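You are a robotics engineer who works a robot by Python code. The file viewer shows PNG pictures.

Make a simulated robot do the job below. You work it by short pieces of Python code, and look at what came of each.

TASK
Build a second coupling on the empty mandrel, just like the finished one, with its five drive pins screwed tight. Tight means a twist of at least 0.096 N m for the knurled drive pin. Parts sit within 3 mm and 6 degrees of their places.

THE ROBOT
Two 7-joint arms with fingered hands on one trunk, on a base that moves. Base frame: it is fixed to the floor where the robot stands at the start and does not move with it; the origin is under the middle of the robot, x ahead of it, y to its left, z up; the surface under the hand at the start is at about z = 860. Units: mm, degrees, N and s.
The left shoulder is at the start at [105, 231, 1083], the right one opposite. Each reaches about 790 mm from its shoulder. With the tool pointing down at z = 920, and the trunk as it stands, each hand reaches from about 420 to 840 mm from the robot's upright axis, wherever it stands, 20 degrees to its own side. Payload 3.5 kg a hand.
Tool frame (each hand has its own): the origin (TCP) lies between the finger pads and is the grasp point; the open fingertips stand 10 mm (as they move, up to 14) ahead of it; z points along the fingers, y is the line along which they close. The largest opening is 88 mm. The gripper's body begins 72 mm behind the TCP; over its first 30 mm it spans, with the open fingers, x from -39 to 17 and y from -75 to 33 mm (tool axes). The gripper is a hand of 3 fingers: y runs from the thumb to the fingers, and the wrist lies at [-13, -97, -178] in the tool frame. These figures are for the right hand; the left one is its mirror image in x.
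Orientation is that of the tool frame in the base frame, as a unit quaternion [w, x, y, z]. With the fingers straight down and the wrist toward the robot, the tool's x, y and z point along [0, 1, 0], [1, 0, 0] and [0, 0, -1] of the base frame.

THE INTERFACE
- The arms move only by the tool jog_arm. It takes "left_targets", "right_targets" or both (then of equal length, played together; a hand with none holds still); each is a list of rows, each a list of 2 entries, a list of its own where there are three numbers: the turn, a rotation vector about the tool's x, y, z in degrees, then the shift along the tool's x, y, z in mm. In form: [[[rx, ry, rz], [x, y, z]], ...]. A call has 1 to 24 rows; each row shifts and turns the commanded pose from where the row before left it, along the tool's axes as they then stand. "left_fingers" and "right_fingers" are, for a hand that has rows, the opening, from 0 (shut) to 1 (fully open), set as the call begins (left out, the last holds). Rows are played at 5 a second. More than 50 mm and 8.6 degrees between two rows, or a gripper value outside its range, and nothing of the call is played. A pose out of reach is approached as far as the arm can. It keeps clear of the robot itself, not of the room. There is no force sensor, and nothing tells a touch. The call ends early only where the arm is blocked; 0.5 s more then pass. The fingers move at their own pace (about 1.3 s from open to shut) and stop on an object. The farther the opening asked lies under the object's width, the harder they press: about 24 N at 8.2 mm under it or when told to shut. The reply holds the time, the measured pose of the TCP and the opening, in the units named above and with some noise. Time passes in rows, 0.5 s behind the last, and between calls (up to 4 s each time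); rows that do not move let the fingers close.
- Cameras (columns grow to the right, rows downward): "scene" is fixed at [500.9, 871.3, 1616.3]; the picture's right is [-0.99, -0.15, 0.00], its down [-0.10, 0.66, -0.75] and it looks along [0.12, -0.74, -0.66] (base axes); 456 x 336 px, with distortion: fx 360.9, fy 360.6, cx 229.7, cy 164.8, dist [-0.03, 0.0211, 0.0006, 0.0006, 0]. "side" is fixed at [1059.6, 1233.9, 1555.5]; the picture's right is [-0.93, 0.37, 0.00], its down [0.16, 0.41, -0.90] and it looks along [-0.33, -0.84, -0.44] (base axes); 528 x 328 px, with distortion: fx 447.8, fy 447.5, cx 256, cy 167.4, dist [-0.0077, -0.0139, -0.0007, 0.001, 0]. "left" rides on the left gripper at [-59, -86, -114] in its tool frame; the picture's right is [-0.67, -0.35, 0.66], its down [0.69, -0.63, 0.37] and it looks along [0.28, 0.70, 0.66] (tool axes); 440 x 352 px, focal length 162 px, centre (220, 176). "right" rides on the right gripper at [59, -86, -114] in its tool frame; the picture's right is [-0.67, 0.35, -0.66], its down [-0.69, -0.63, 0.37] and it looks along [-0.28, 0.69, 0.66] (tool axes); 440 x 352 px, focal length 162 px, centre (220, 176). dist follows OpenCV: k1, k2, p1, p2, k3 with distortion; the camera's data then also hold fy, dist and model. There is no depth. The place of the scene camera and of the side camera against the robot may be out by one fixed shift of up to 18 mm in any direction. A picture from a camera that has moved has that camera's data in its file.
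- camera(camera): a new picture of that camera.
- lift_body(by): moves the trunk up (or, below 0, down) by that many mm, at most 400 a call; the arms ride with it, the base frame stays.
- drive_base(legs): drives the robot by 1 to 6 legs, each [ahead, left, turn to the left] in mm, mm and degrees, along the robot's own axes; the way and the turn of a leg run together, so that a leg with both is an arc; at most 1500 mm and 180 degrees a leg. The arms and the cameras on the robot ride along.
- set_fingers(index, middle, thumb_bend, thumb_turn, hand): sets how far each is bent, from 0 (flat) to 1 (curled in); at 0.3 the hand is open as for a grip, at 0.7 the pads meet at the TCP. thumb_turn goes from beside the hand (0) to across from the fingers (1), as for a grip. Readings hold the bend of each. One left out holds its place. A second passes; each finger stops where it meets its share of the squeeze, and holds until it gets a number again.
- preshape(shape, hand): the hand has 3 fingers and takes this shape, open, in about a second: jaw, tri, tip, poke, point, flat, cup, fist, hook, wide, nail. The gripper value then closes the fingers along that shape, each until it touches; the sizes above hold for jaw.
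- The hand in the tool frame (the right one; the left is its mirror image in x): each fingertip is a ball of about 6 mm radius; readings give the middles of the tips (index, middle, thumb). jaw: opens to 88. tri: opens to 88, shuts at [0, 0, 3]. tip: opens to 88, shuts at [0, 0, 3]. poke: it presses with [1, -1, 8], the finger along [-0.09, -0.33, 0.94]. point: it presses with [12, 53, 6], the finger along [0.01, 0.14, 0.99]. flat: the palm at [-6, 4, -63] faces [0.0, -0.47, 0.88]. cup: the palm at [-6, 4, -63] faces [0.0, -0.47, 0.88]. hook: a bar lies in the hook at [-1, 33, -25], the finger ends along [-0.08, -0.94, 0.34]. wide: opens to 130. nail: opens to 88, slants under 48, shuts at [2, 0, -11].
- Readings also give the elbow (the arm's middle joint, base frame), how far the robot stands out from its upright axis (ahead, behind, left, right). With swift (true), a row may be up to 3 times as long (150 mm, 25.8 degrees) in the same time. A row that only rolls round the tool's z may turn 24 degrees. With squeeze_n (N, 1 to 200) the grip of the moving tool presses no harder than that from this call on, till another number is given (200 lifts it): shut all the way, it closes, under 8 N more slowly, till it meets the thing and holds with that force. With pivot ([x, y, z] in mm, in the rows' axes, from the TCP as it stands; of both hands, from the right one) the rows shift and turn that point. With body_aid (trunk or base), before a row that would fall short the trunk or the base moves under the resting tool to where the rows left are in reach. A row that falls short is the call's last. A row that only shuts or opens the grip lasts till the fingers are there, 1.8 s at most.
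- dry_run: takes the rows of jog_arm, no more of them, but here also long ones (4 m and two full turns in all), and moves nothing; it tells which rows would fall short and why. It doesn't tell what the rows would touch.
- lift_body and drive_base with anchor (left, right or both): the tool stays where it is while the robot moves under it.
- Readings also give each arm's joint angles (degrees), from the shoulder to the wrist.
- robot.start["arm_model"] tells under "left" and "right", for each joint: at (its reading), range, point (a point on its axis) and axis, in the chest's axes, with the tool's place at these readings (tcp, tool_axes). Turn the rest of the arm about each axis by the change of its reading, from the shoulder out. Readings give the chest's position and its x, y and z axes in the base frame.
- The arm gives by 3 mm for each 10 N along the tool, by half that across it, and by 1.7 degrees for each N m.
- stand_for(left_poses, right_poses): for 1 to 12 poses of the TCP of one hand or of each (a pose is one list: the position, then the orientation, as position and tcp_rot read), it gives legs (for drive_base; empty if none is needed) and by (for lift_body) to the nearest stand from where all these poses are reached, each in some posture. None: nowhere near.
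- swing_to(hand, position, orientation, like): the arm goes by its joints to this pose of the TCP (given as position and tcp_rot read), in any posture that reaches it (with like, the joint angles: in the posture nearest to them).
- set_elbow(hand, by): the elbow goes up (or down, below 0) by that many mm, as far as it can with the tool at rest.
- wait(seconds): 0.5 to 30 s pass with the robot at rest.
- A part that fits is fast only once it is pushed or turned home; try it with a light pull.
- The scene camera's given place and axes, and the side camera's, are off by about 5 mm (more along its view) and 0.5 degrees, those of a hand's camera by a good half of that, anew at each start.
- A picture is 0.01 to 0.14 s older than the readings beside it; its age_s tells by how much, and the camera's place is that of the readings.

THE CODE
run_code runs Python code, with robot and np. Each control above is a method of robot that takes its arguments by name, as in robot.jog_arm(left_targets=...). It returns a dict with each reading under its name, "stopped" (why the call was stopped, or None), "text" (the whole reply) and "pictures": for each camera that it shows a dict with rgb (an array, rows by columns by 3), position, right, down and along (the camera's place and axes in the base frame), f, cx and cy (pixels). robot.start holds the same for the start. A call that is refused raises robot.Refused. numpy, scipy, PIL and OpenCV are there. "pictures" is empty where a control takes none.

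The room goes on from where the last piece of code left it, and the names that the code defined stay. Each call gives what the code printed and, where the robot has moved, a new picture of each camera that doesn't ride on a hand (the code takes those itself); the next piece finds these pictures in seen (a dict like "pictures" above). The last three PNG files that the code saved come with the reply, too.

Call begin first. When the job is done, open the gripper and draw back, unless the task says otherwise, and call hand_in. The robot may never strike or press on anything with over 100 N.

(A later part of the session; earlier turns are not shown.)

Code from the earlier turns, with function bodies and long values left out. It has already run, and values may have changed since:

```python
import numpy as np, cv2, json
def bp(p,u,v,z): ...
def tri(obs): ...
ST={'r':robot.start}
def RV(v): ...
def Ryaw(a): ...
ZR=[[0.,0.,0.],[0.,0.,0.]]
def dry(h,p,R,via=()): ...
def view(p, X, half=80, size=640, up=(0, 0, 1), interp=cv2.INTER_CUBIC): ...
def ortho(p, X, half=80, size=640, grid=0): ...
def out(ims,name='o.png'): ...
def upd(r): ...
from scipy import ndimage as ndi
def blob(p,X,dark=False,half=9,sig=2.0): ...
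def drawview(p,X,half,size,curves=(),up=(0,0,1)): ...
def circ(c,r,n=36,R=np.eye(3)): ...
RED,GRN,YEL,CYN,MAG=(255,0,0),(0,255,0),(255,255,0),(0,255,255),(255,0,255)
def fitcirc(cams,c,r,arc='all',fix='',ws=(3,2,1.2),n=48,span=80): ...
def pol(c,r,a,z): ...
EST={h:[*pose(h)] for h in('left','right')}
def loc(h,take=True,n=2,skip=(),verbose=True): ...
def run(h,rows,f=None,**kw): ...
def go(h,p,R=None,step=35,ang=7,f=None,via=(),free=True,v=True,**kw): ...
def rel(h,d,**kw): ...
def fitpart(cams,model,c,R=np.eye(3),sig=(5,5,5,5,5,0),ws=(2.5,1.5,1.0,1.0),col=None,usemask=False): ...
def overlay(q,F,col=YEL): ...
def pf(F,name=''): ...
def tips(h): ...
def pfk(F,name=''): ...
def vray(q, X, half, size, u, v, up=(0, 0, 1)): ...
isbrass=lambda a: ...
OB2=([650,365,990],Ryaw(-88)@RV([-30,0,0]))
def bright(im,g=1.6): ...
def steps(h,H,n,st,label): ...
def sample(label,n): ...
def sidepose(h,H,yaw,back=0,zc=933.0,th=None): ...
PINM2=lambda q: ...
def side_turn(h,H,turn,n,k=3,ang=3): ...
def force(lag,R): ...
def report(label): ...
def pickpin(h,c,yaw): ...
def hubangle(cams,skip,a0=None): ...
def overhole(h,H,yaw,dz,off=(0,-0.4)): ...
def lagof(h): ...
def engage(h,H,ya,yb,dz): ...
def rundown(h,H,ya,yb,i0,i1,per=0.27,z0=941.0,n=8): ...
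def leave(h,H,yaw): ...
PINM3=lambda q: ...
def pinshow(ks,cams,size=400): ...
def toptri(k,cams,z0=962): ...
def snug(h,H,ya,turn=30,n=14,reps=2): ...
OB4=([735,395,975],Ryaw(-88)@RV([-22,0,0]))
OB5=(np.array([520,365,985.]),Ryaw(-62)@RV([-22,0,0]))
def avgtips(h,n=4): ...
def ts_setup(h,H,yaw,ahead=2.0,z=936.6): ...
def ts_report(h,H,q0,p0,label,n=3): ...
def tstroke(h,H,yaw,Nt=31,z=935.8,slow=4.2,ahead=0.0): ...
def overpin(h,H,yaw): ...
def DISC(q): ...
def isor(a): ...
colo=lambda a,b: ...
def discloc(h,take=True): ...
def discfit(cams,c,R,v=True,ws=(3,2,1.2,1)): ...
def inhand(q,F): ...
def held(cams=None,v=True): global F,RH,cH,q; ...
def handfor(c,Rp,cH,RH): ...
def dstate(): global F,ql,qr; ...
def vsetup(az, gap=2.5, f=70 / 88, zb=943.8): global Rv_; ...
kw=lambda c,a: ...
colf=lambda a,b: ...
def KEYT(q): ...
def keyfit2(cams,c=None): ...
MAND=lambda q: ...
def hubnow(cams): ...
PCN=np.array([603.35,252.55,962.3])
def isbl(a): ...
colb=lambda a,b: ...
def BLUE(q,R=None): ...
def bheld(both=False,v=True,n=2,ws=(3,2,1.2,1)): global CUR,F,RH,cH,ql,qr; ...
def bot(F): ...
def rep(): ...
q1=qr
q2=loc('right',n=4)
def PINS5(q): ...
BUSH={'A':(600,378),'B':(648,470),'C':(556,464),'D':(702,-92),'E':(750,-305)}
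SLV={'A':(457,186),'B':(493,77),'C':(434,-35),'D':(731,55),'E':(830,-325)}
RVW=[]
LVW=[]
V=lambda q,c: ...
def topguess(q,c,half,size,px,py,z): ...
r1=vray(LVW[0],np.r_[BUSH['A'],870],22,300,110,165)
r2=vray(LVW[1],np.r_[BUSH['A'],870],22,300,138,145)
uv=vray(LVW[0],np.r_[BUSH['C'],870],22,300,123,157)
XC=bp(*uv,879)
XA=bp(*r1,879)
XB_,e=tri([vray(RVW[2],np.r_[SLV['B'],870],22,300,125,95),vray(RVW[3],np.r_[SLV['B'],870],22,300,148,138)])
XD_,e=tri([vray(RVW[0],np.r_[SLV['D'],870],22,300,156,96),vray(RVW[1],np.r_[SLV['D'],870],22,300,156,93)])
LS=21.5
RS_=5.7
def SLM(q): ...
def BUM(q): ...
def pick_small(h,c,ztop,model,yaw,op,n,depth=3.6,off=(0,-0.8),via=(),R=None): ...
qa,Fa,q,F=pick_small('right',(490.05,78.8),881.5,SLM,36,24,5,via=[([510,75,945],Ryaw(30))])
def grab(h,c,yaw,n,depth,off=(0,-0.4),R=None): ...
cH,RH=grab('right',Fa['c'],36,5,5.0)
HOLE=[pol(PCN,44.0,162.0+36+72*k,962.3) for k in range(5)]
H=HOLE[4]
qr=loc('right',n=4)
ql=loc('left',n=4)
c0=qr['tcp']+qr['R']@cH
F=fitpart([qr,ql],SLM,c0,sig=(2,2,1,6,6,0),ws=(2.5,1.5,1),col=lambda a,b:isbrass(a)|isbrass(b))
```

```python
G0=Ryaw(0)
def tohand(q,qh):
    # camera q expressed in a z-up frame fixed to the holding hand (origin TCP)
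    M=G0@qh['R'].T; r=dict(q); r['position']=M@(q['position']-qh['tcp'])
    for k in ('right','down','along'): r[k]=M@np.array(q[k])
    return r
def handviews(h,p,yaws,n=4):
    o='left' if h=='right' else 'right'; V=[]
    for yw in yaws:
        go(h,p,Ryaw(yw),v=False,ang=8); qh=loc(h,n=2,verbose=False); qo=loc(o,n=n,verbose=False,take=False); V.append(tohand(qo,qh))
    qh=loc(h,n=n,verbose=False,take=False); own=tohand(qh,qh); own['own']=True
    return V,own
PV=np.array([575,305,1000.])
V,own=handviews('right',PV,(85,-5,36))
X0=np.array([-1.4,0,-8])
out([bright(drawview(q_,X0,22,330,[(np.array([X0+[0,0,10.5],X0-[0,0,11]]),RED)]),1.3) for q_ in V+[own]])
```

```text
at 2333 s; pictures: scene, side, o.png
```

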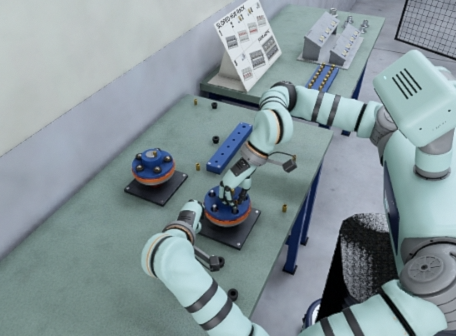

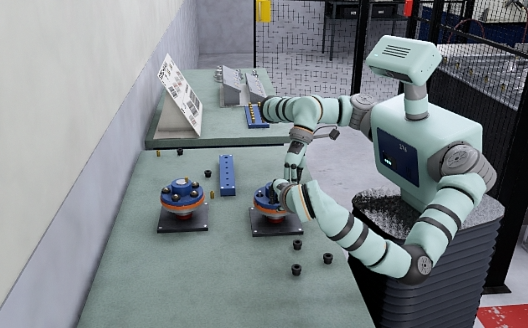

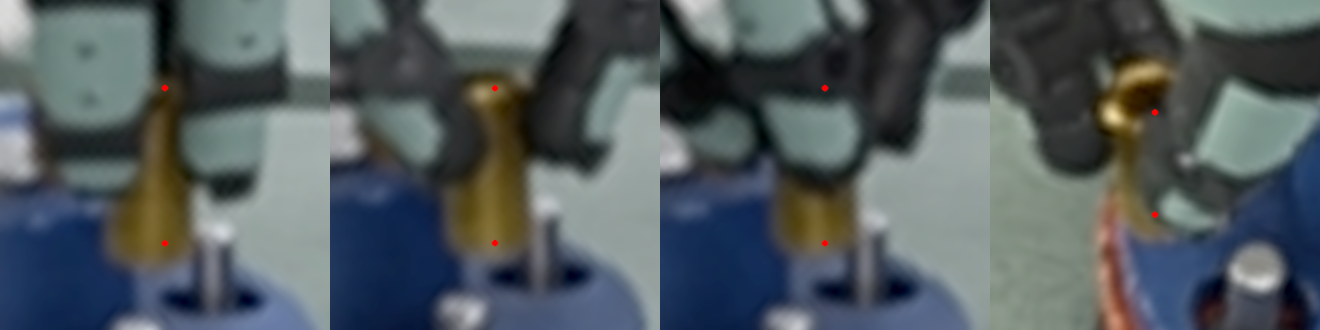

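```python
def brassy(a): return (a[:,0]>1.45*a[:,2]+4)&(a[:,1]>1.2*a[:,2])&(a[:,1]>0.62*a[:,0])
def notdark(a): return a.max(1)>55
colsl=lambda a,b:(brassy(a)&~brassy(b))|(brassy(b)&~brassy(a))
def SLH(q):
    if q.get('own'): return [dict(t='c',z=-0.3,r=RS_-0.1,arc='far',span=60,ds=0.6),dict(t='c',z=0,r=4.0,arc='near',span=175,ds=0.6)]
    return [dict(t='s',z0=-LS+1.2,z1=-12,r=RS_,ds=0.5),dict(t='c',z=-LS+0.2,r=RS_-0.1,arc='near',span=70,ds=0.6)]
FS=fitpart(V,SLH,np.array([-0.5,-1.5,3.0]),sig=(3,3,2,8,8,0),ws=(3,2,1.5,1),col=colsl); pfk(FS,'left only'); print('bottom',FS['c']-LS*FS['R'][:,2])
FS2=fitpart(V+[own],SLH,FS['c'],FS['R'],sig=(3,3,2,8,8,0),ws=(3,2,1.5,1)); pfk(FS2,'all'); print('bottom',FS2['c']-LS*FS2['R'][:,2])
out([[bright(drawview(q_,X0,22,330,[(F_['c']+np.vstack([circ([0,0,0],RS_,16),circ([0,0,-LS],RS_,16)])@F_['R'].T,CYN)]),1.3) for q_ in V+[own]] for F_ in (FS,FS2)])
cams=[q1,q2,qr,ql]
for k in range(5):
    obs=[]
    for q_ in cams:
        b=blob(q_,HOLE[k],half=6,sig=1.5)
        if b is not None: obs.append((bp(q_,*b[0],962.3)-HOLE[k])[:2].round(1).tolist())
    print(k,obs)
```

```text
left only c [ 0.95 -2.94  2.45] tilt [3.43 4.48] ang 0.13 n [39, 42, 28] res 0.27
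bottom [ -0.73  -1.65 -18.95]
all c [ 0.19 -1.07  2.28] tilt [0.14 1.34] ang -0.03 n [45, 48, 54, 48] res 0.26
bottom [ -0.31  -1.02 -19.22]
0 [[-0.1, -0.2], [-0.2, -0.1], [0.1, -0.1], [-0.5, -1.8]]
1 [[0.2, -0.4], [-0.2, 0.1], [0.2, -0.2], [4.1, 1.5]]
2 [[0.1, 0.0], [-0.8, 0.4], [2.5, -3.1], [-0.1, -1.2]]
3 [[0.5, 1.1], [-3.2, -4.3], [0.9, 1.8], [-1.0, 0.6]]
4 [[-0.4, 0.2], [-0.9, 0.1], [-0.2, 0.1], [-0.4, 0.2]]
at 2333 s; pictures: o.png
```

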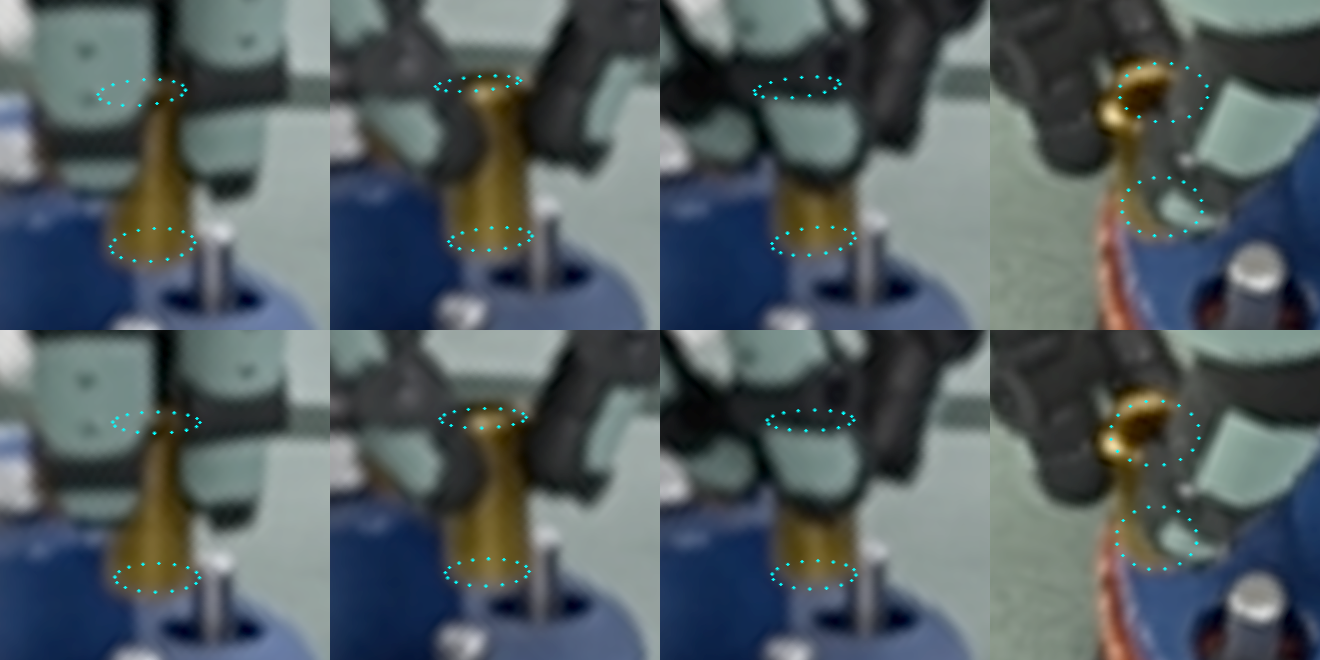

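```python
PT=[h_.copy() for h_ in HOLE]; PT[4]+=[-0.4,0.15,0]; PT[0]+=[-0.1,-0.1,0]; PT[1]+=[0.1,-0.2,0]; PT[2]+=[-0.2,0.1,0]
Bt=G0.T@np.array([-0.45,-1.5,-19.2]); H=PT[4]; R=Ryaw(36)
def over(h,H,R,Bt,dz,tol=0.45,tries=3,step=8):
    p=H+[0,0,dz]-R@Bt
    for i in range(tries):
        go(h,p,R,step=step,v=False); q=loc(h,verbose=False,n=2); e=q['tcp']+q['R']@Bt-H
        if np.abs(e[:2]).max()<tol: break
    print('  mouth-pin',e.round(2),q['nlm'],'tries',i+1); return q
def sview(cams,H,Bw,half=20,size=400,ax=np.array([0,0,1.])):
    return [bright(drawview(q_,H+[0,0,3],half,size,[(circ(H-[0,0,0.4],3.75,12),GRN),(circ(Bw,RS_,16),CYN)]),1.3) for q_ in cams]
go('right',H+[0,0,10]-R@Bt,R,step=12,v=False); loc('right',verbose=False)
qr=over('right',H,R,Bt,1.5); ql=loc('left',n=4,verbose=False); qr=loc('right',n=4,verbose=False,take=False)
Bw=qr['tcp']+qr['R']@Bt
out([sview((qr,ql),H,Bw),[bright(view(q_,H+[0,0,3],20,400),1.3) for q_ in (qr,ql)]])
```

```text
mouth-pin [-0.14 -0.02  1.3 ] 4 tries 2
at 2336 s; pictures: scene, side, o.png
```

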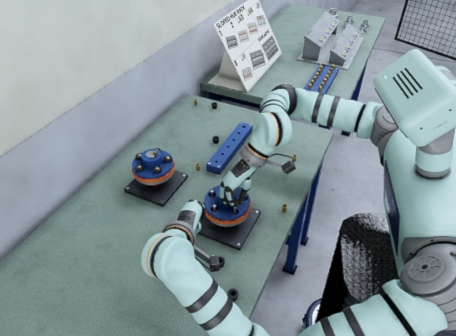

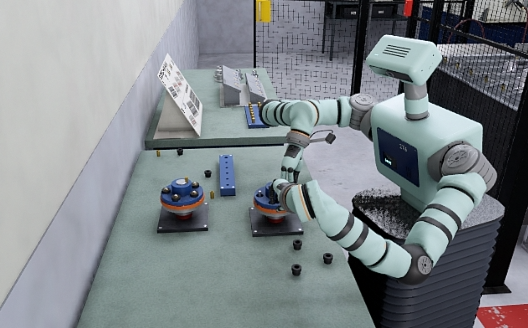

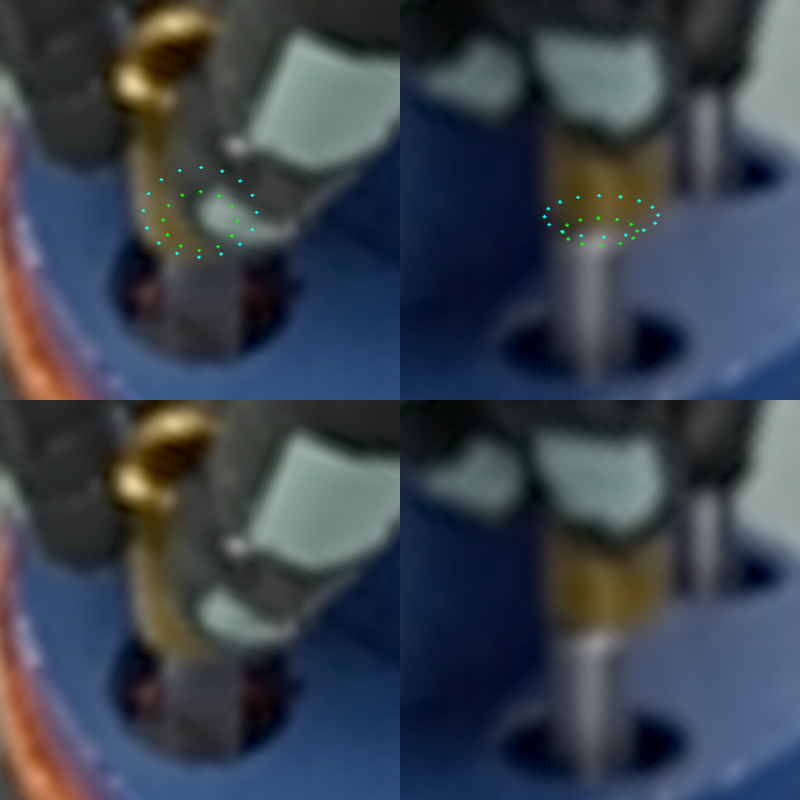

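```python
Bt=Bt+R.T@np.array([-0.8,0.5,0]); print(Bt)
qr=over('right',H,R,Bt,1.0,tol=0.35)
ql=loc('left',n=4,verbose=False); ims=[[bright(view(q_,H+[0,0,3],20,330),1.3) for q_ in (qr,ql)]]
for i in range(2):
    rel('right',[0,0,-2.0],v=False,free=False); qr=loc('right',take=False,verbose=False); print('lag',qr['tcp']-EST['right'][0],'mouth',qr['tcp']+qr['R']@Bt-H,ST['r']['right_fingertips'])
ql=loc('left',n=4,verbose=False); ims[0]+=sview((qr,ql),H,qr['tcp']+qr['R']@Bt,size=330); out(ims)
```

```text
[-0.63 -0.8  19.2 ]
  mouth-pin [0.24 0.34 2.23] 3 tries 1
lag [ 0.29  0.2  -0.52] mouth [ 0.55  0.54 -0.55] [[7.7, 5.6, 3.8], [-7.2, 7.8, 2.7], [0.9, -10.5, 1.6]]
lag [ 0.04 -0.49 -0.76] mouth [ 0.26 -0.18 -2.8 ] [[7.7, 5.6, 3.8], [-7.2, 7.8, 2.7], [0.9, -10.5, 1.6]]
at 2338 s; pictures: scene, side, o.png
```

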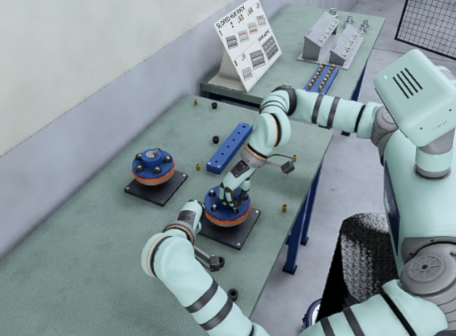

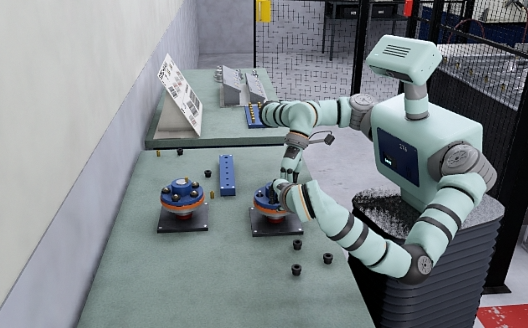

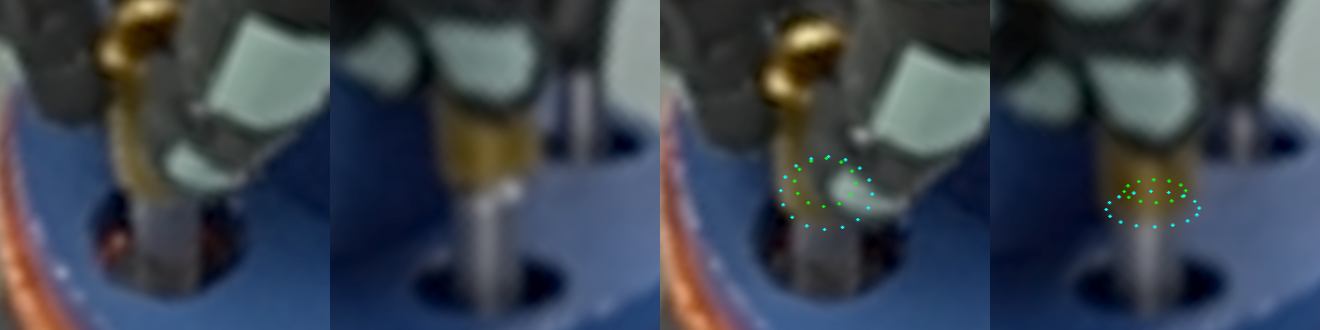

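```python
for st in (4,8,7.5):
    rel('right',[0,0,-st],step=3,v=False,free=False); qr=loc('right',take=False,verbose=False); lag=qr['tcp']-EST['right'][0]; print('lag',lag,'mouth',qr['tcp']+qr['R']@Bt-H)
    if lag[2]>1.3: break
ql=loc('left',n=3,verbose=False); ims=[bright(view(q_,H-[0,0,5],22,330),1.3) for q_ in (qr,ql)]
run('right',[ZR]*3,24/88); rel('right',[0,0,22],step=6,v=False)
qr=loc('right',n=4,verbose=False); ql=loc('left',n=4,verbose=False)
ims+=[bright(drawview(q_,H-[0,0,5],22,330,[(circ(np.r_[H[:2],958.2],RS_,16),CYN)]),1.3) for q_ in (qr,ql)]; out(ims)
```

```text
lag [-0.28 -0.02 -0.63] mouth [-0.08  0.31 -6.67]
lag [-0.01 -0.63 -0.28] mouth [  0.23  -0.31 -14.32]
lag [ 0.02 -0.48 -1.13] mouth [  0.27  -0.17 -22.66]
at 2343 s; pictures: scene, side, o.png
```

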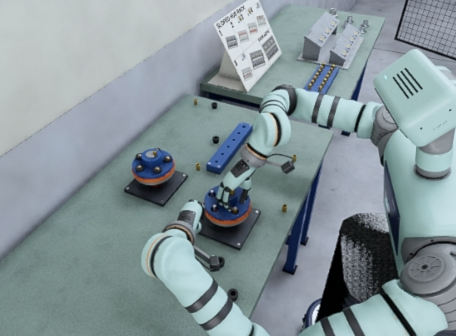

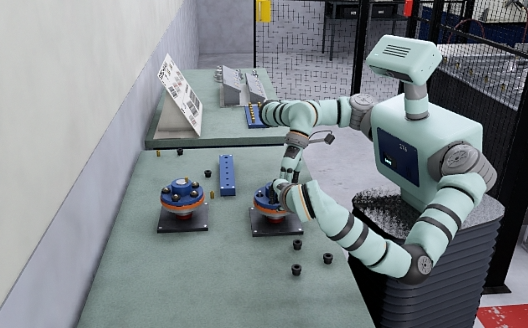

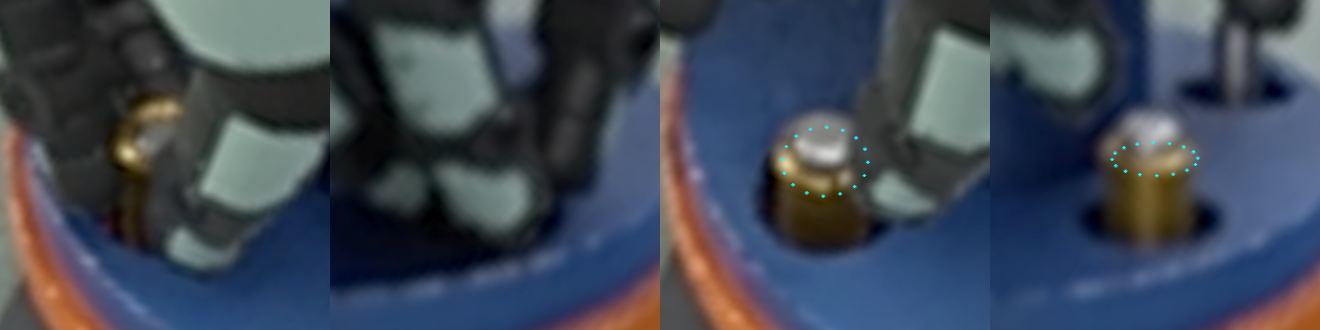

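```python
OWN0=own; BT0=Bt.copy()
def grab(h,c,yaw,n,depth,off=(0,-0.4),R=None):
    R=Ryaw(yaw) if R is None else R; p=np.array(c,float)-R@np.array([off[0],off[1],0])+[0,0,3-depth]
    go(h,p+[0,0,4],R,step=6,v=False); loc(h,verbose=False)
    for i in range(4):
        go(h,p,R,v=False); q=loc(h,verbose=False)
        if np.abs(q['tcp']-p).max()<0.55 or q['nlm']<2: break
    print('  at',q['tcp']-p,q['nlm'],i+1)
    run(h,[ZR],0.0,squeeze_n=n); run(h,[ZR]*4,0.0); tips(h); q=loc(h,take=False,verbose=False)
    cH=q['R'].T@(np.array(c,float)-q['tcp']); RH=q['R'].T
    rel(h,[0,0,10],step=3,v=False); rel(h,[0,0,30],step=10,v=False); tips(h)
    return cH,RH
def find_small(h,c,ztop,model,yaw,op,via=(),hgt=45,R=None):
    c=np.r_[c[:2],ztop]; R=Ryaw(yaw) if R is None else R
    go(h,c+[0,0,hgt],R,f=op/88,via=via,v=False); q=loc(h,n=4)
    # coarse: colour blob in a top view
    im=ortho(q,c-[0,0,8],22,176).astype(float); g=im.reshape(-1,3)
    m=(brassy(g) if model is SLM else (g.max(1)<0.55*np.median(g.max(1)))).reshape(176,176); lab,nl=ndi.label(ndi.binary_opening(m,iterations=2))
    best=None
    for i in range(1,nl+1):
        mi=ndi.binary_fill_holes(lab==i)
        if mi.sum()<900 or mi[0].any() or mi[-1].any() or mi[:,0].any() or mi[:,-1].any(): continue
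        cy,cx=ndi.center_of_mass(mi); d=np.array([-(cy-87.5)/4,-(cx-87.5)/4,0])
        if best is None or np.linalg.norm(d)<np.linalg.norm(best): best=d
    if best is not None: c=c+best
    F=fitpart([q],model,c,sig=(6,6,0,0,0,0),ws=(4,2.5,1.5,1)); print('  blob',best); pf(F,'  found'); print('  ',ST['r'][h+'_joint angles'])
    return q,F
rel('right',[0,0,35],step=12,v=False)
print(dry('right',np.r_[SLV['A'],879],Ryaw(60),via=[(np.array([520,200,1010.]),Ryaw(50))]).split('\n')[0])
qa,Fa=find_small('right',SLV['A'],881.5,SLM,60,24,via=[([520,200,1010],Ryaw(50))])
out([bright(drawview(qa,Fa['c']-[0,0,8],25,400,[overlay(qa,Fa,CYN)]),1.3)])
```

```text
every row is in reach
  loc right M2 M3 M4 F2 K1 K2 d [ 1.24  0.95 -1.8 ] res 0.18 sd [0.27 0.27 0.3 ] tcp [457.22 184.77 926.32] -EST [ 0.01 -0.67 -0.36]
  blob [-3.2   1.67  0.  ]
  found c [453.31 187.39 881.5 ] rot [0. 0. 0.] n [59] res 0.14
   [69.0, 61.8, -36.1, 143.1, 104.1, -92.5, 59.2]
at 2346 s; pictures: scene, side, o.png
```

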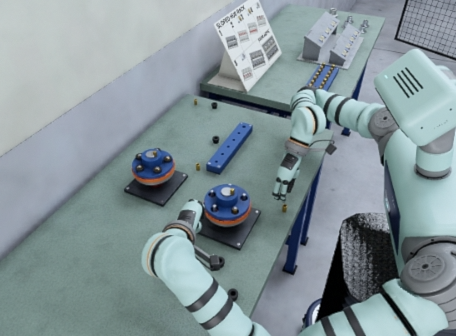

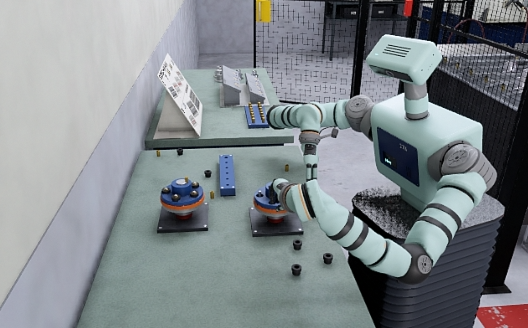

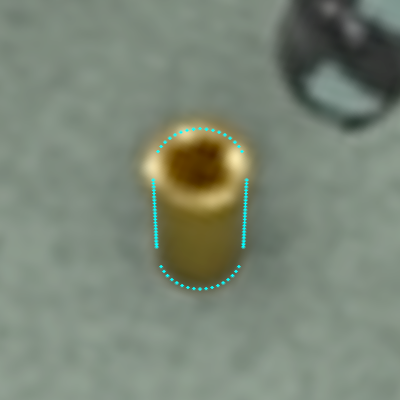

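```python
qb_,Fb=find_small('right',Fa['c'],881.5,SLM,100,24)
c=(Fa['c']+Fb['c'])/2
cH,RH=grab('right',c,100,5,5.0,off=(0,-0.6)); print(cH)
H=PT[0]; R=Ryaw(108); Bt=BT0.copy()
go('left',*OB5,via=[([580,380,1000],Ryaw(-75)@RV([-25,0,0]))],v=False); loc('left')
go('right',H+[0,0,35]-R@Bt,R,via=[(np.r_[c[:2],990],R)],step=20,v=False); loc('right',verbose=False)
go('right',H+[0,0,10]-R@Bt,R,step=12,v=False); loc('right',verbose=False)
qr=over('right',H,R,Bt,2.0); ql=loc('left',n=4,verbose=False); qr=loc('right',n=4,verbose=False,take=False)
Bw=qr['tcp']+qr['R']@Bt; own=tohand(qr,qr)
out([sview((qr,ql),H,Bw)+[bright(drawview(OWN0,X0,18,400,[(np.array([X0+[0,0,10.5],X0-[0,0,11]]),RED)]),1.3)],[bright(view(q_,H+[0,0,3],20,400),1.3) for q_ in (qr,ql)]+[bright(drawview(own,X0,18,400,[(np.array([X0+[0,0,10.5],X0-[0,0,11]]),RED)]),1.3)]])
```

```text
loc right M2 d [0.03 0.96 0.51] res 0.05 sd [0.64 0.39 0.52] tcp [451.63 187.68 928.16] -EST [-1.68  0.29  1.66]
  blob [-2.09  0.55  0.  ]
  found c [451.09 187.61 881.5 ] rot [0. 0. 0.] n [65] res 0.09
   [66.8, 55.8, -32.3, 130.0, 129.2, -95.5, 11.5]
  at [ 0.14  0.32 -0.16] 2 2
   right tri 6.3 [0.69, 0.67, 0.66, 1.0] [[7.8, 7.0, 4.6], [-7.6, 8.9, 3.5], [0.0, -9.8, 2.2]]
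   right tri 6.4 [0.69, 0.67, 0.66, 1.0] [[7.8, 7.3, 2.7], [-7.6, 8.9, 3.5], [0.0, -9.8, 2.2]]
[-0.2  -0.76 -1.98]
  loc left M3 M4 K2 d [ 0.08 -1.11  0.8 ] res 0.29 sd [0.42 0.39 0.46] tcp [520.52 364.98 985.28] -EST [ 0.59 -0.2   0.21]
  mouth-pin [ 0.42 -0.01  1.85] 2 tries 2
at 2363 s; pictures: scene, side, o.png
```

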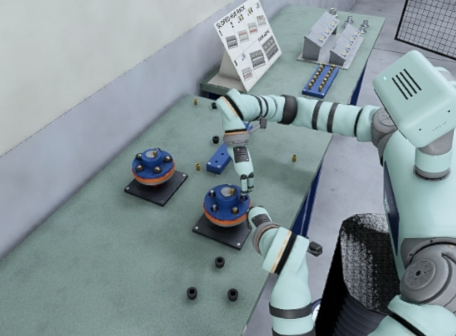

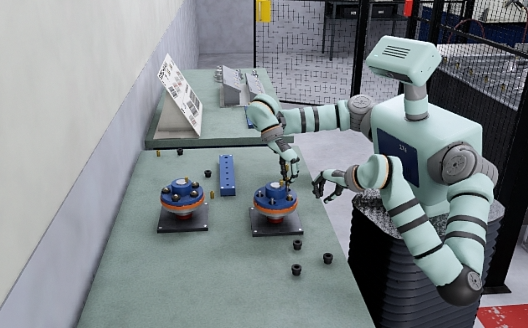

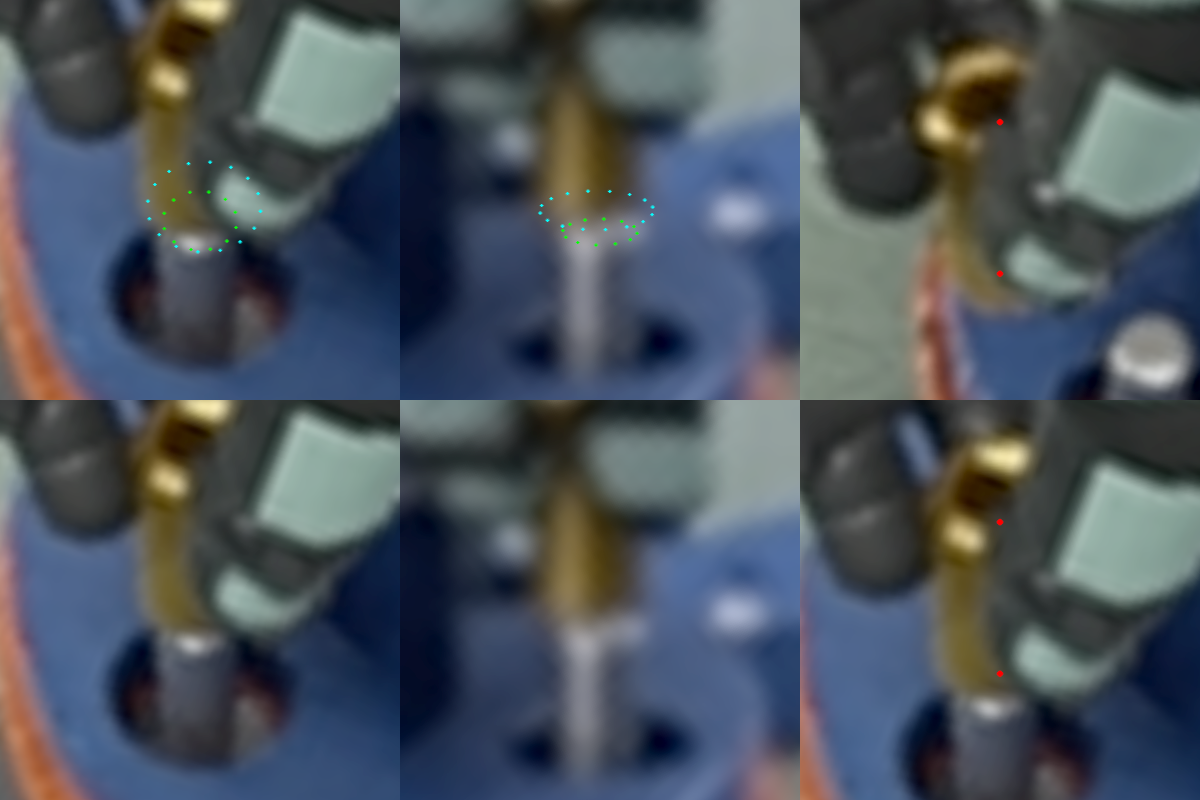

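```python
Bt=Bt+R.T@np.array([1.15*np.cos(np.radians(73)),1.15*np.sin(np.radians(73)),0.8]); print(Bt)
def start_on(h,H,R,Bt,n=2,st=2.2):
    o='left' if h=='right' else 'right'
    qh=over(h,H,R,Bt,1.2,tol=0.4); qo=loc(o,n=3,verbose=False); ims=[bright(view(q_,H+[0,0,3],20,330),1.3) for q_ in (qh,qo)]
    for i in range(n):
        rel(h,[0,0,-st],v=False,free=False); qh=loc(h,take=False,verbose=False); lag=qh['tcp']-EST[h][0]; print('  lag',lag.round(2),'mouth',(qh['tcp']+qh['R']@Bt-H).round(2),ST['r'][h+'_fingertips'])
    qo=loc(o,n=3,verbose=False); ims+=sview((qh,qo),H,qh['tcp']+qh['R']@Bt,size=330); out(ims)
start_on('right',H,R,Bt)
```

```text
[-1.28  0.14 18.4 ]
  mouth-pin [0.06 0.11 1.28] 2 tries 1
  lag [ 0.28  0.19 -0.24] mouth [ 0.34  0.29 -1.18] [[6.2, 6.9, 3.6], [-7.6, 8.9, 3.5], [-0.2, -9.9, 2.5]]
  lag [-0.39  0.3   0.9 ] mouth [-0.36  0.4  -2.24] [[6.2, 6.9, 3.6], [-7.6, 8.9, 3.5], [-1.0, -9.9, 3.1]]
at 2365 s; pictures: scene, side, o.png
```

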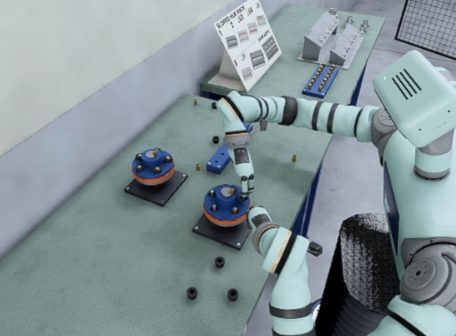

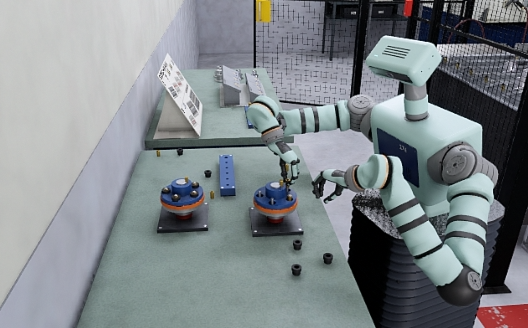

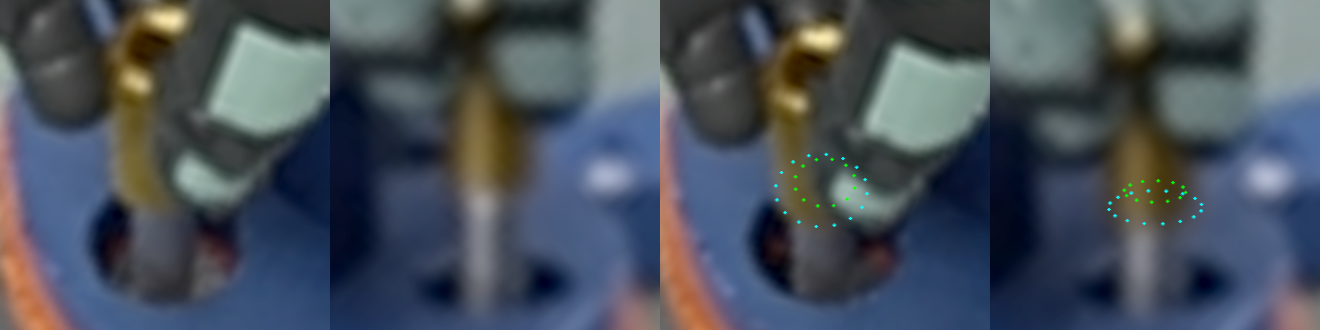

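```python
def finish(h,H,zend=958.6,op=24,ztop=958.2,r=RS_):
    o='left' if h=='right' else 'right'
    D=EST[h][0][2]-zend
    for st in (0.2*D,0.4*D,0.4*D):
        rel(h,[0,0,-st],step=3,v=False,free=False); q=loc(h,take=False,verbose=False); lag=q['tcp']-EST[h][0]; print('  lag',lag.round(2),'z',q['tcp'][2].round(1))
        if lag[2]>1.8: return None
    run(h,[ZR]*3,op/88); rel(h,[0,0,24],step=6,v=False)
    qh=loc(h,n=3,verbose=False); qo=loc(o,n=3,verbose=False)
    rel(h,[0,0,35],step=12,v=False)
    return [bright(drawview(q_,H-[0,0,5],22,330,[(circ(np.r_[H[:2],ztop],r,16),CYN)]),1.3) for q_ in (qh,qo)]
ims=finish('right',H)
if ims is not None:
    qa,Fa=find_small('right',SLV['C'],881.5,SLM,50,24,via=[([510,100,1000],Ryaw(70))])
    out(ims+[bright(drawview(qa,Fa['c']-[0,0,8],25,330,[overlay(qa,Fa,CYN)]),1.3)])
```

```text
lag [-0.54  0.28 -0.01] z 973.8
  lag [ 0.29  0.29 -0.06] z 966.1
  lag [0.38 0.   0.42] z 959.0
  loc right M2 M3 M4 K3 K4 d [ 1.19 -0.8  -0.7 ] res 0.08 sd [0.28 0.36 0.26] tcp [434.73 -35.79 926.34] -EST [ 0.8  -0.19 -0.37]
  blob [-1.76  0.62  0.  ]
  found c [432.04 -34.46 881.5 ] rot [0. 0. 0.] n [57] res 0.11
   [-5.2, 76.7, 39.5, 137.8, 128.6, -90.0, 17.9]
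at 2375 s; pictures: scene, side, o.png
```

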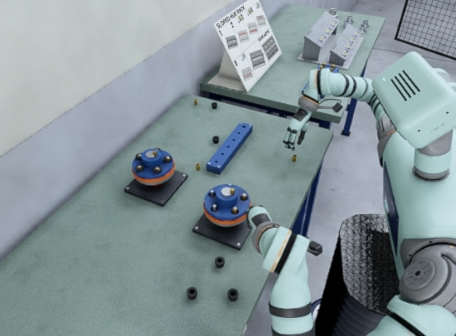

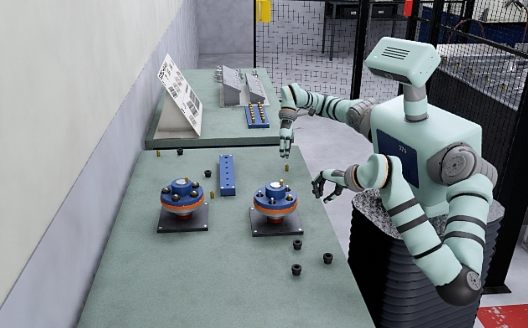

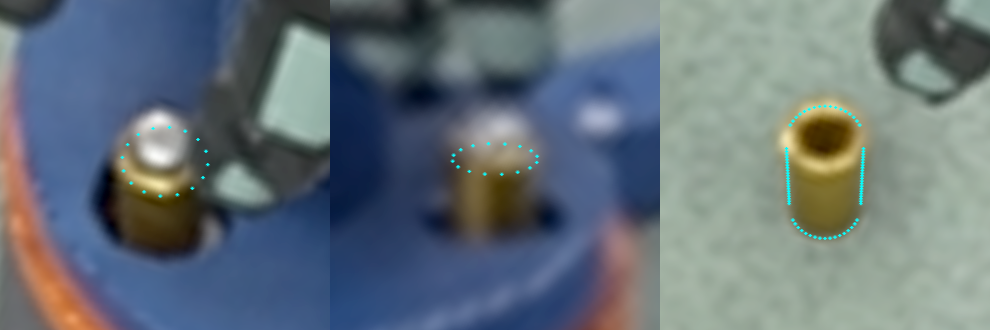

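```python
print(ST['r']['right_elbow'])
upd(robot.set_elbow(hand='right',by=130)); print(ST['r']['right_elbow'],ST['r']['right_joint angles']); loc('right')
go('left',*OB2,via=[([580,380,1000],Ryaw(-75)@RV([-25,0,0]))],v=False); loc('left')
cH,RH=grab('right',Fa['c'],50,5,5.0,off=(0,-0.6)); print(cH)
H=PT[1]; R=Ryaw(0); Bt=np.array([-1.0,-0.3,18.8])
go('right',H+[0,0,40]-R@Bt,R,via=[(np.r_[Fa['c'][:2],980],Ryaw(50)),([560,120,1020],Ryaw(20))],step=25,v=False); loc('right',verbose=False)
print(ST['r']['right_elbow'],ST['r']['right_joint angles'])
qr=over('right',H,R,Bt,34.0); ql=loc('left',n=5,verbose=False); qr=loc('right',n=4,verbose=False,take=False)
Bw=qr['tcp']+qr['R']@Bt; own=tohand(qr,qr)
out([[bright(drawview(ql,Bw+[0,0,8],20,400,[(circ(Bw,RS_,16),CYN)]),1.3),bright(drawview(qr,Bw+[0,0,8],20,400,[(circ(Bw,RS_,16),CYN)]),1.3),bright(drawview(qr,H,20,400,[(circ(H-[0,0,0.4],3.75,12),GRN)]),1.3)]])
```

```text
[160.9, -270.3, 998.9]
[131.3, -266.0, 1127.0] [-50.5, 92.7, 66.5, 135.5, 126.6, -58.6, -2.0]
  loc right M2 M3 M4 K3 K4 d [ 0.83  0.09 -0.45] res 0.17 sd [0.27 0.37 0.26] tcp [434.28 -36.13 926.37] -EST [-0.34 -0.38 -0.02]
  loc left M1 M3 M4 d [-0.67  0.15 -0.52] res 0.11 sd [0.23 0.36 0.35] tcp [650.29 364.17 988.38] -EST [-0.13 -0.9  -0.81]
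  at [-0.22 -0.07  0.33] 4 1
   right tri 4.2 [0.67, 0.7, 0.67, 1.0] [[8.7, 7.8, 2.0], [-7.0, 4.7, 3.0], [-0.2, -10.6, 3.4]]
   right tri 4.3 [0.67, 0.7, 0.67, 1.0] [[7.1, 7.9, 3.5], [-7.0, 4.7, 3.0], [-0.2, -10.6, 3.4]]
[-0.24 -1.03 -1.85]
[460.1, -80.0, 1149.7] [108.9, 52.3, -62.5, 113.2, 110.1, -118.0, 121.9]
  mouth-pin [ 0.19  0.06 33.77] 4 tries 1
at 2390 s; pictures: scene, side, o.png
```

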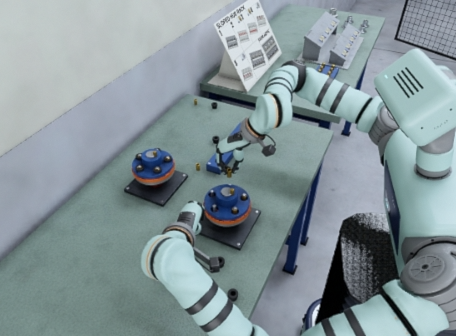

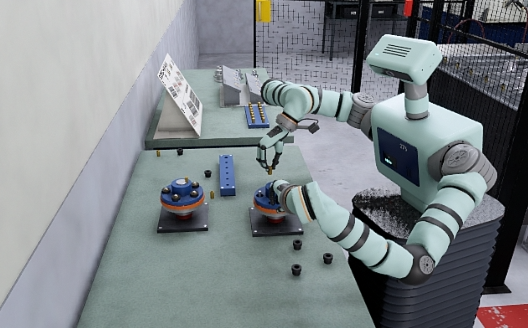

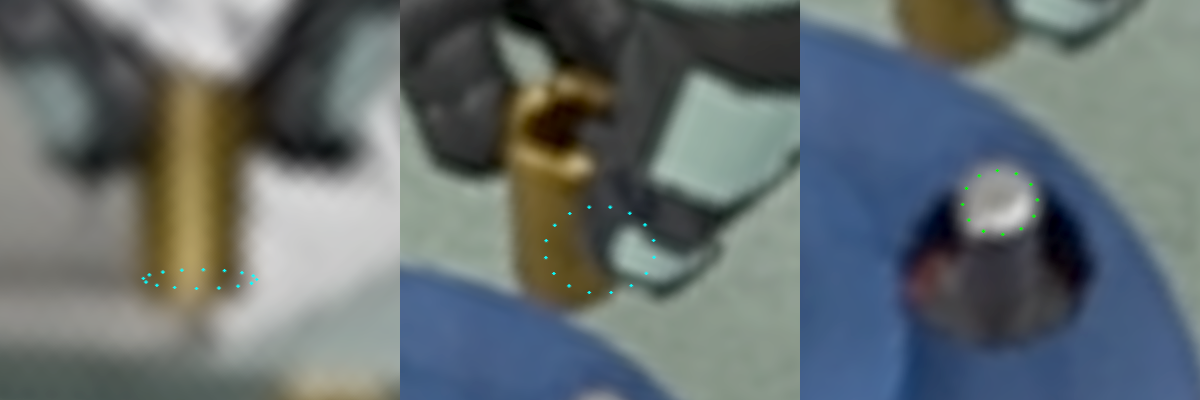

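```python
Bt=np.array([1.85,0.5,20.3])
go('right',H+[0,0,10]-R@Bt,R,step=10,v=False); loc('right',verbose=False)
qr=over('right',H,R,Bt,2.5); qr=loc('right',n=4,verbose=False,take=False); Bw=qr['tcp']+qr['R']@Bt
out([sview((qr,),H,Bw)+[bright(view(qr,H+[0,0,3],20,400),1.3)]])
```

```text
mouth-pin [-0.2   0.04  1.96] 5 tries 3
at 2393 s; pictures: scene, side, o.png
```

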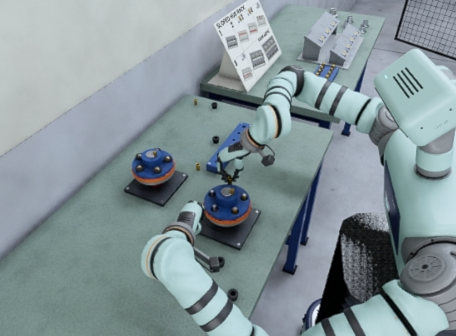

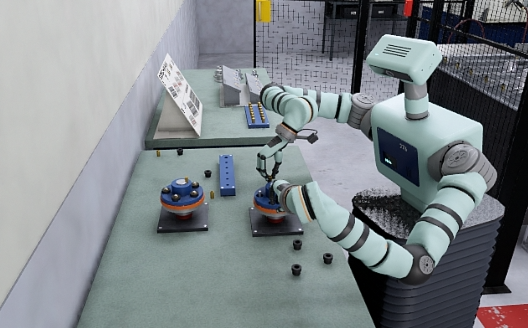

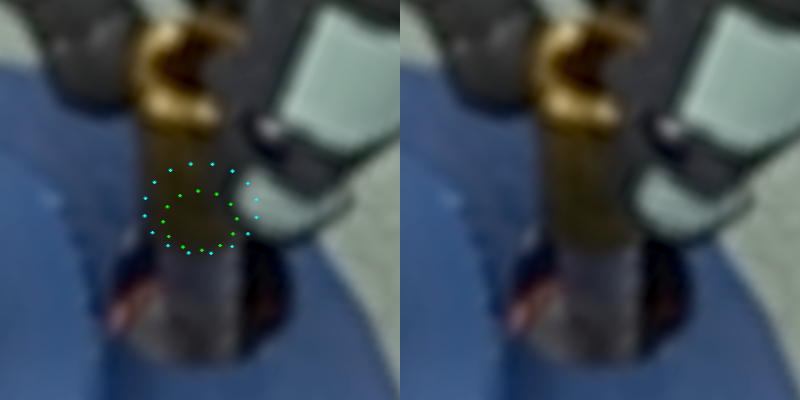

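```python
def start_on(h,H,R,Bt,n=2,st=2.2,pre=True):
    o='left' if h=='right' else 'right'
    qh=over(h,H,R,Bt,1.2,tol=0.4) if pre else loc(h,take=False,verbose=False); a=tohand(qh,qh)
    for i in range(n):
        rel(h,[0,0,-st],v=False,free=False); qh=loc(h,take=False,verbose=False); lag=qh['tcp']-EST[h][0]; print('  lag',lag.round(2),'mouth',(qh['tcp']+qh['R']@Bt-H).round(2),ST['r'][h+'_fingertips'])
    qo=loc(o,n=3,verbose=False); b=tohand(qh,qh); Bg=G0@Bt; cur=[(circ(Bg,RS_,16),CYN),(circ(Bg+[0,0,LS],RS_,16),CYN)]
    out([bright(drawview(q_,Bg+[0,0,10],20,330,cur),1.5) for q_ in (a,b)]+sview((qo,),H,qh['tcp']+qh['R']@Bt,size=330))
start_on('right',H,R,Bt,st=2.6,pre=False)
```

```text
lag [ 0.07 -0.33  0.28] mouth [-0.14 -0.31 -0.3 ] [[6.9, 9.1, 2.7], [-7.1, 3.6, 3.3], [-0.2, -10.6, 3.4]]
  lag [-0.62 -0.44  0.18] mouth [-0.82 -0.4  -3.  ] [[6.9, 9.1, 2.7], [-8.4, 3.6, 2.4], [-0.2, -10.6, 3.4]]
at 2394 s; pictures: scene, side, o.png
```

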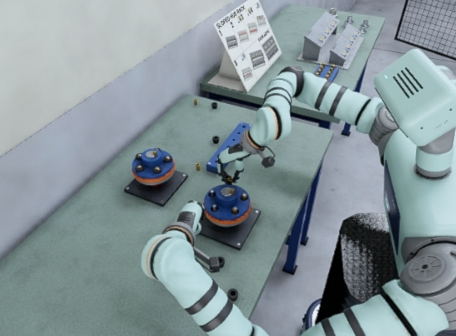

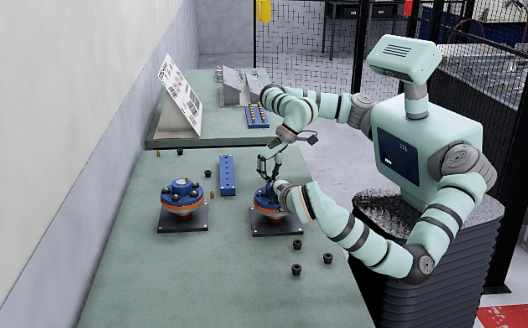

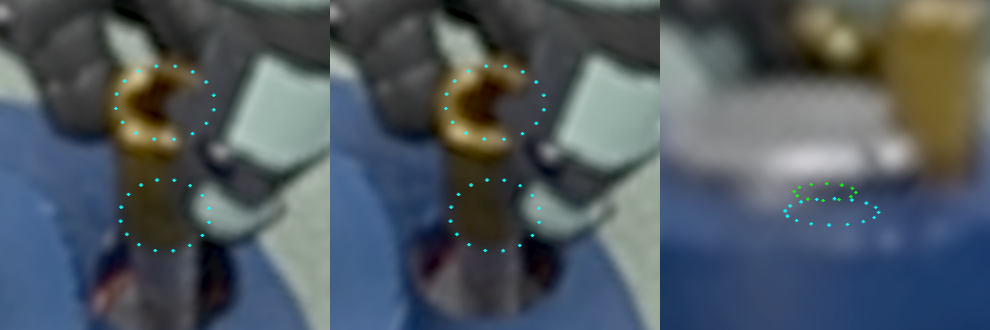

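```python
ims=finish('right',H,zend=959.0)
assert ims is not None
qa,Fa=find_small('right',(732.5,54.9),881.5,SLM,20,24,via=[([680,110,1010],Ryaw(10))])
cH,RH=grab('right',Fa['c'],20,5,5.0,off=(0,-0.6)); print(cH)
go('left',*OB4,v=False); loc('left')
H=PT[3]; R=Ryaw(-30); Bt=np.array([-0.5,-0.3,19.2])
go('right',H+[0,0,45]-R@Bt,R,via=[(np.r_[Fa['c'][:2]+[-20,20],990],Ryaw(20)),([660,200,1030],Ryaw(-10))],step=25,v=False); loc('right',verbose=False)
print(ST['r']['right_elbow'],ST['r']['right_joint angles'])
go('right',H+[0,0,14]-R@Bt,R,step=12,v=False); loc('right',verbose=False)
qr=over('right',H,R,Bt,4.0); ql=loc('left',n=5,verbose=False); qr=loc('right',n=4,verbose=False,take=False)
Bw=qr['tcp']+qr['R']@Bt
out([[cv2.resize(i_,(400,400)) for i_ in ims],sview((qr,ql),H,Bw),[bright(view(q_,H+[0,0,3],20,400),1.3) for q_ in (qr,ql)]])
```

```text
lag [ 0.41 -0.73  0.44] z 975.8
  lag [ 0.04 -0.68  1.46] z 968.6
  lag [-0.21 -0.81  1.18] z 960.2
  loc right M2 F1 F2 K1 K2 d [0.91 0.37 1.21] res 0.14 sd [0.1 0.1 0.2] tcp [731.98  55.07 927.65] -EST [-0.41  0.28  0.77]
  blob [-0.65 -0.85  0.  ]
  found c [731.58  53.98 881.5 ] rot [0. 0. 0.] n [60] res 0.13
   [75.6, 58.5, -39.8, 90.2, 91.4, -87.6, 48.1]
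  at [-0.34  0.09  0.37] 3 2
   right tri 3.4 [0.67, 0.66, 0.69, 1.0] [[6.3, 7.8, 3.5], [-7.1, 10.0, 3.1], [0.3, -7.4, 3.5]]
   right tri 5.4 [0.67, 0.67, 0.68, 1.0] [[6.3, 7.8, 3.5], [-7.1, 10.0, 3.1], [0.1, -8.7, 1.7]]
[ 0.23 -0.38 -2.29]
  loc left M1 M4 K1 K2 d [-1.21 -0.88  0.53] res 0.16 sd [0.29 0.33 0.38] tcp [732.49 395.84 975.03] -EST [-2.06  0.38 -0.08]
[467.6, 47.7, 1196.1] [124.8, 30.8, -79.6, 86.2, 123.7, -128.6, 154.2]
  mouth-pin [-0.07  0.35  3.49] 3 tries 3
at 2420 s; pictures: scene, side, o.png
```

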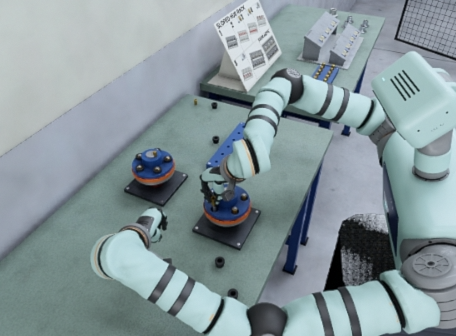

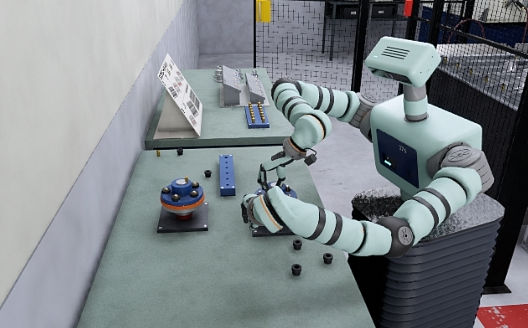

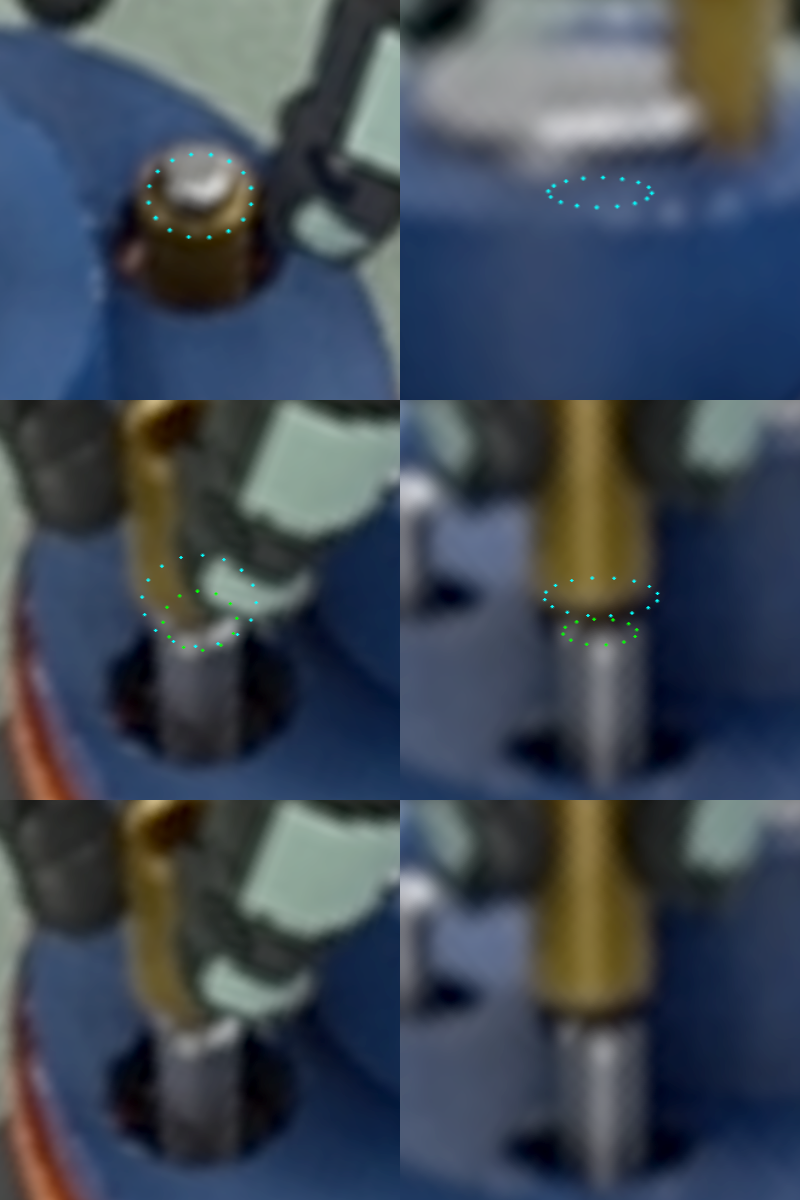

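```python
Bt=Bt+R.T@np.array([1.0,-0.55,0.3]); print(Bt)
start_on('right',H,R,Bt)
```

```text
[-0.48  0.84 18.9 ]
  mouth-pin [ 0.08 -0.05  0.84] 3 tries 1
  lag [ 0.47 -0.05  0.67] mouth [ 0.55 -0.09 -0.61] [[7.8, 7.6, 4.0], [-7.1, 10.0, 3.1], [1.1, -7.8, 3.5]]
  lag [-0.19 -0.12  0.36] mouth [-0.13 -0.17 -3.12] [[7.8, 7.6, 4.0], [-7.1, 10.0, 3.1], [1.1, -7.8, 3.5]]
at 2422 s; pictures: scene, side, o.png
```

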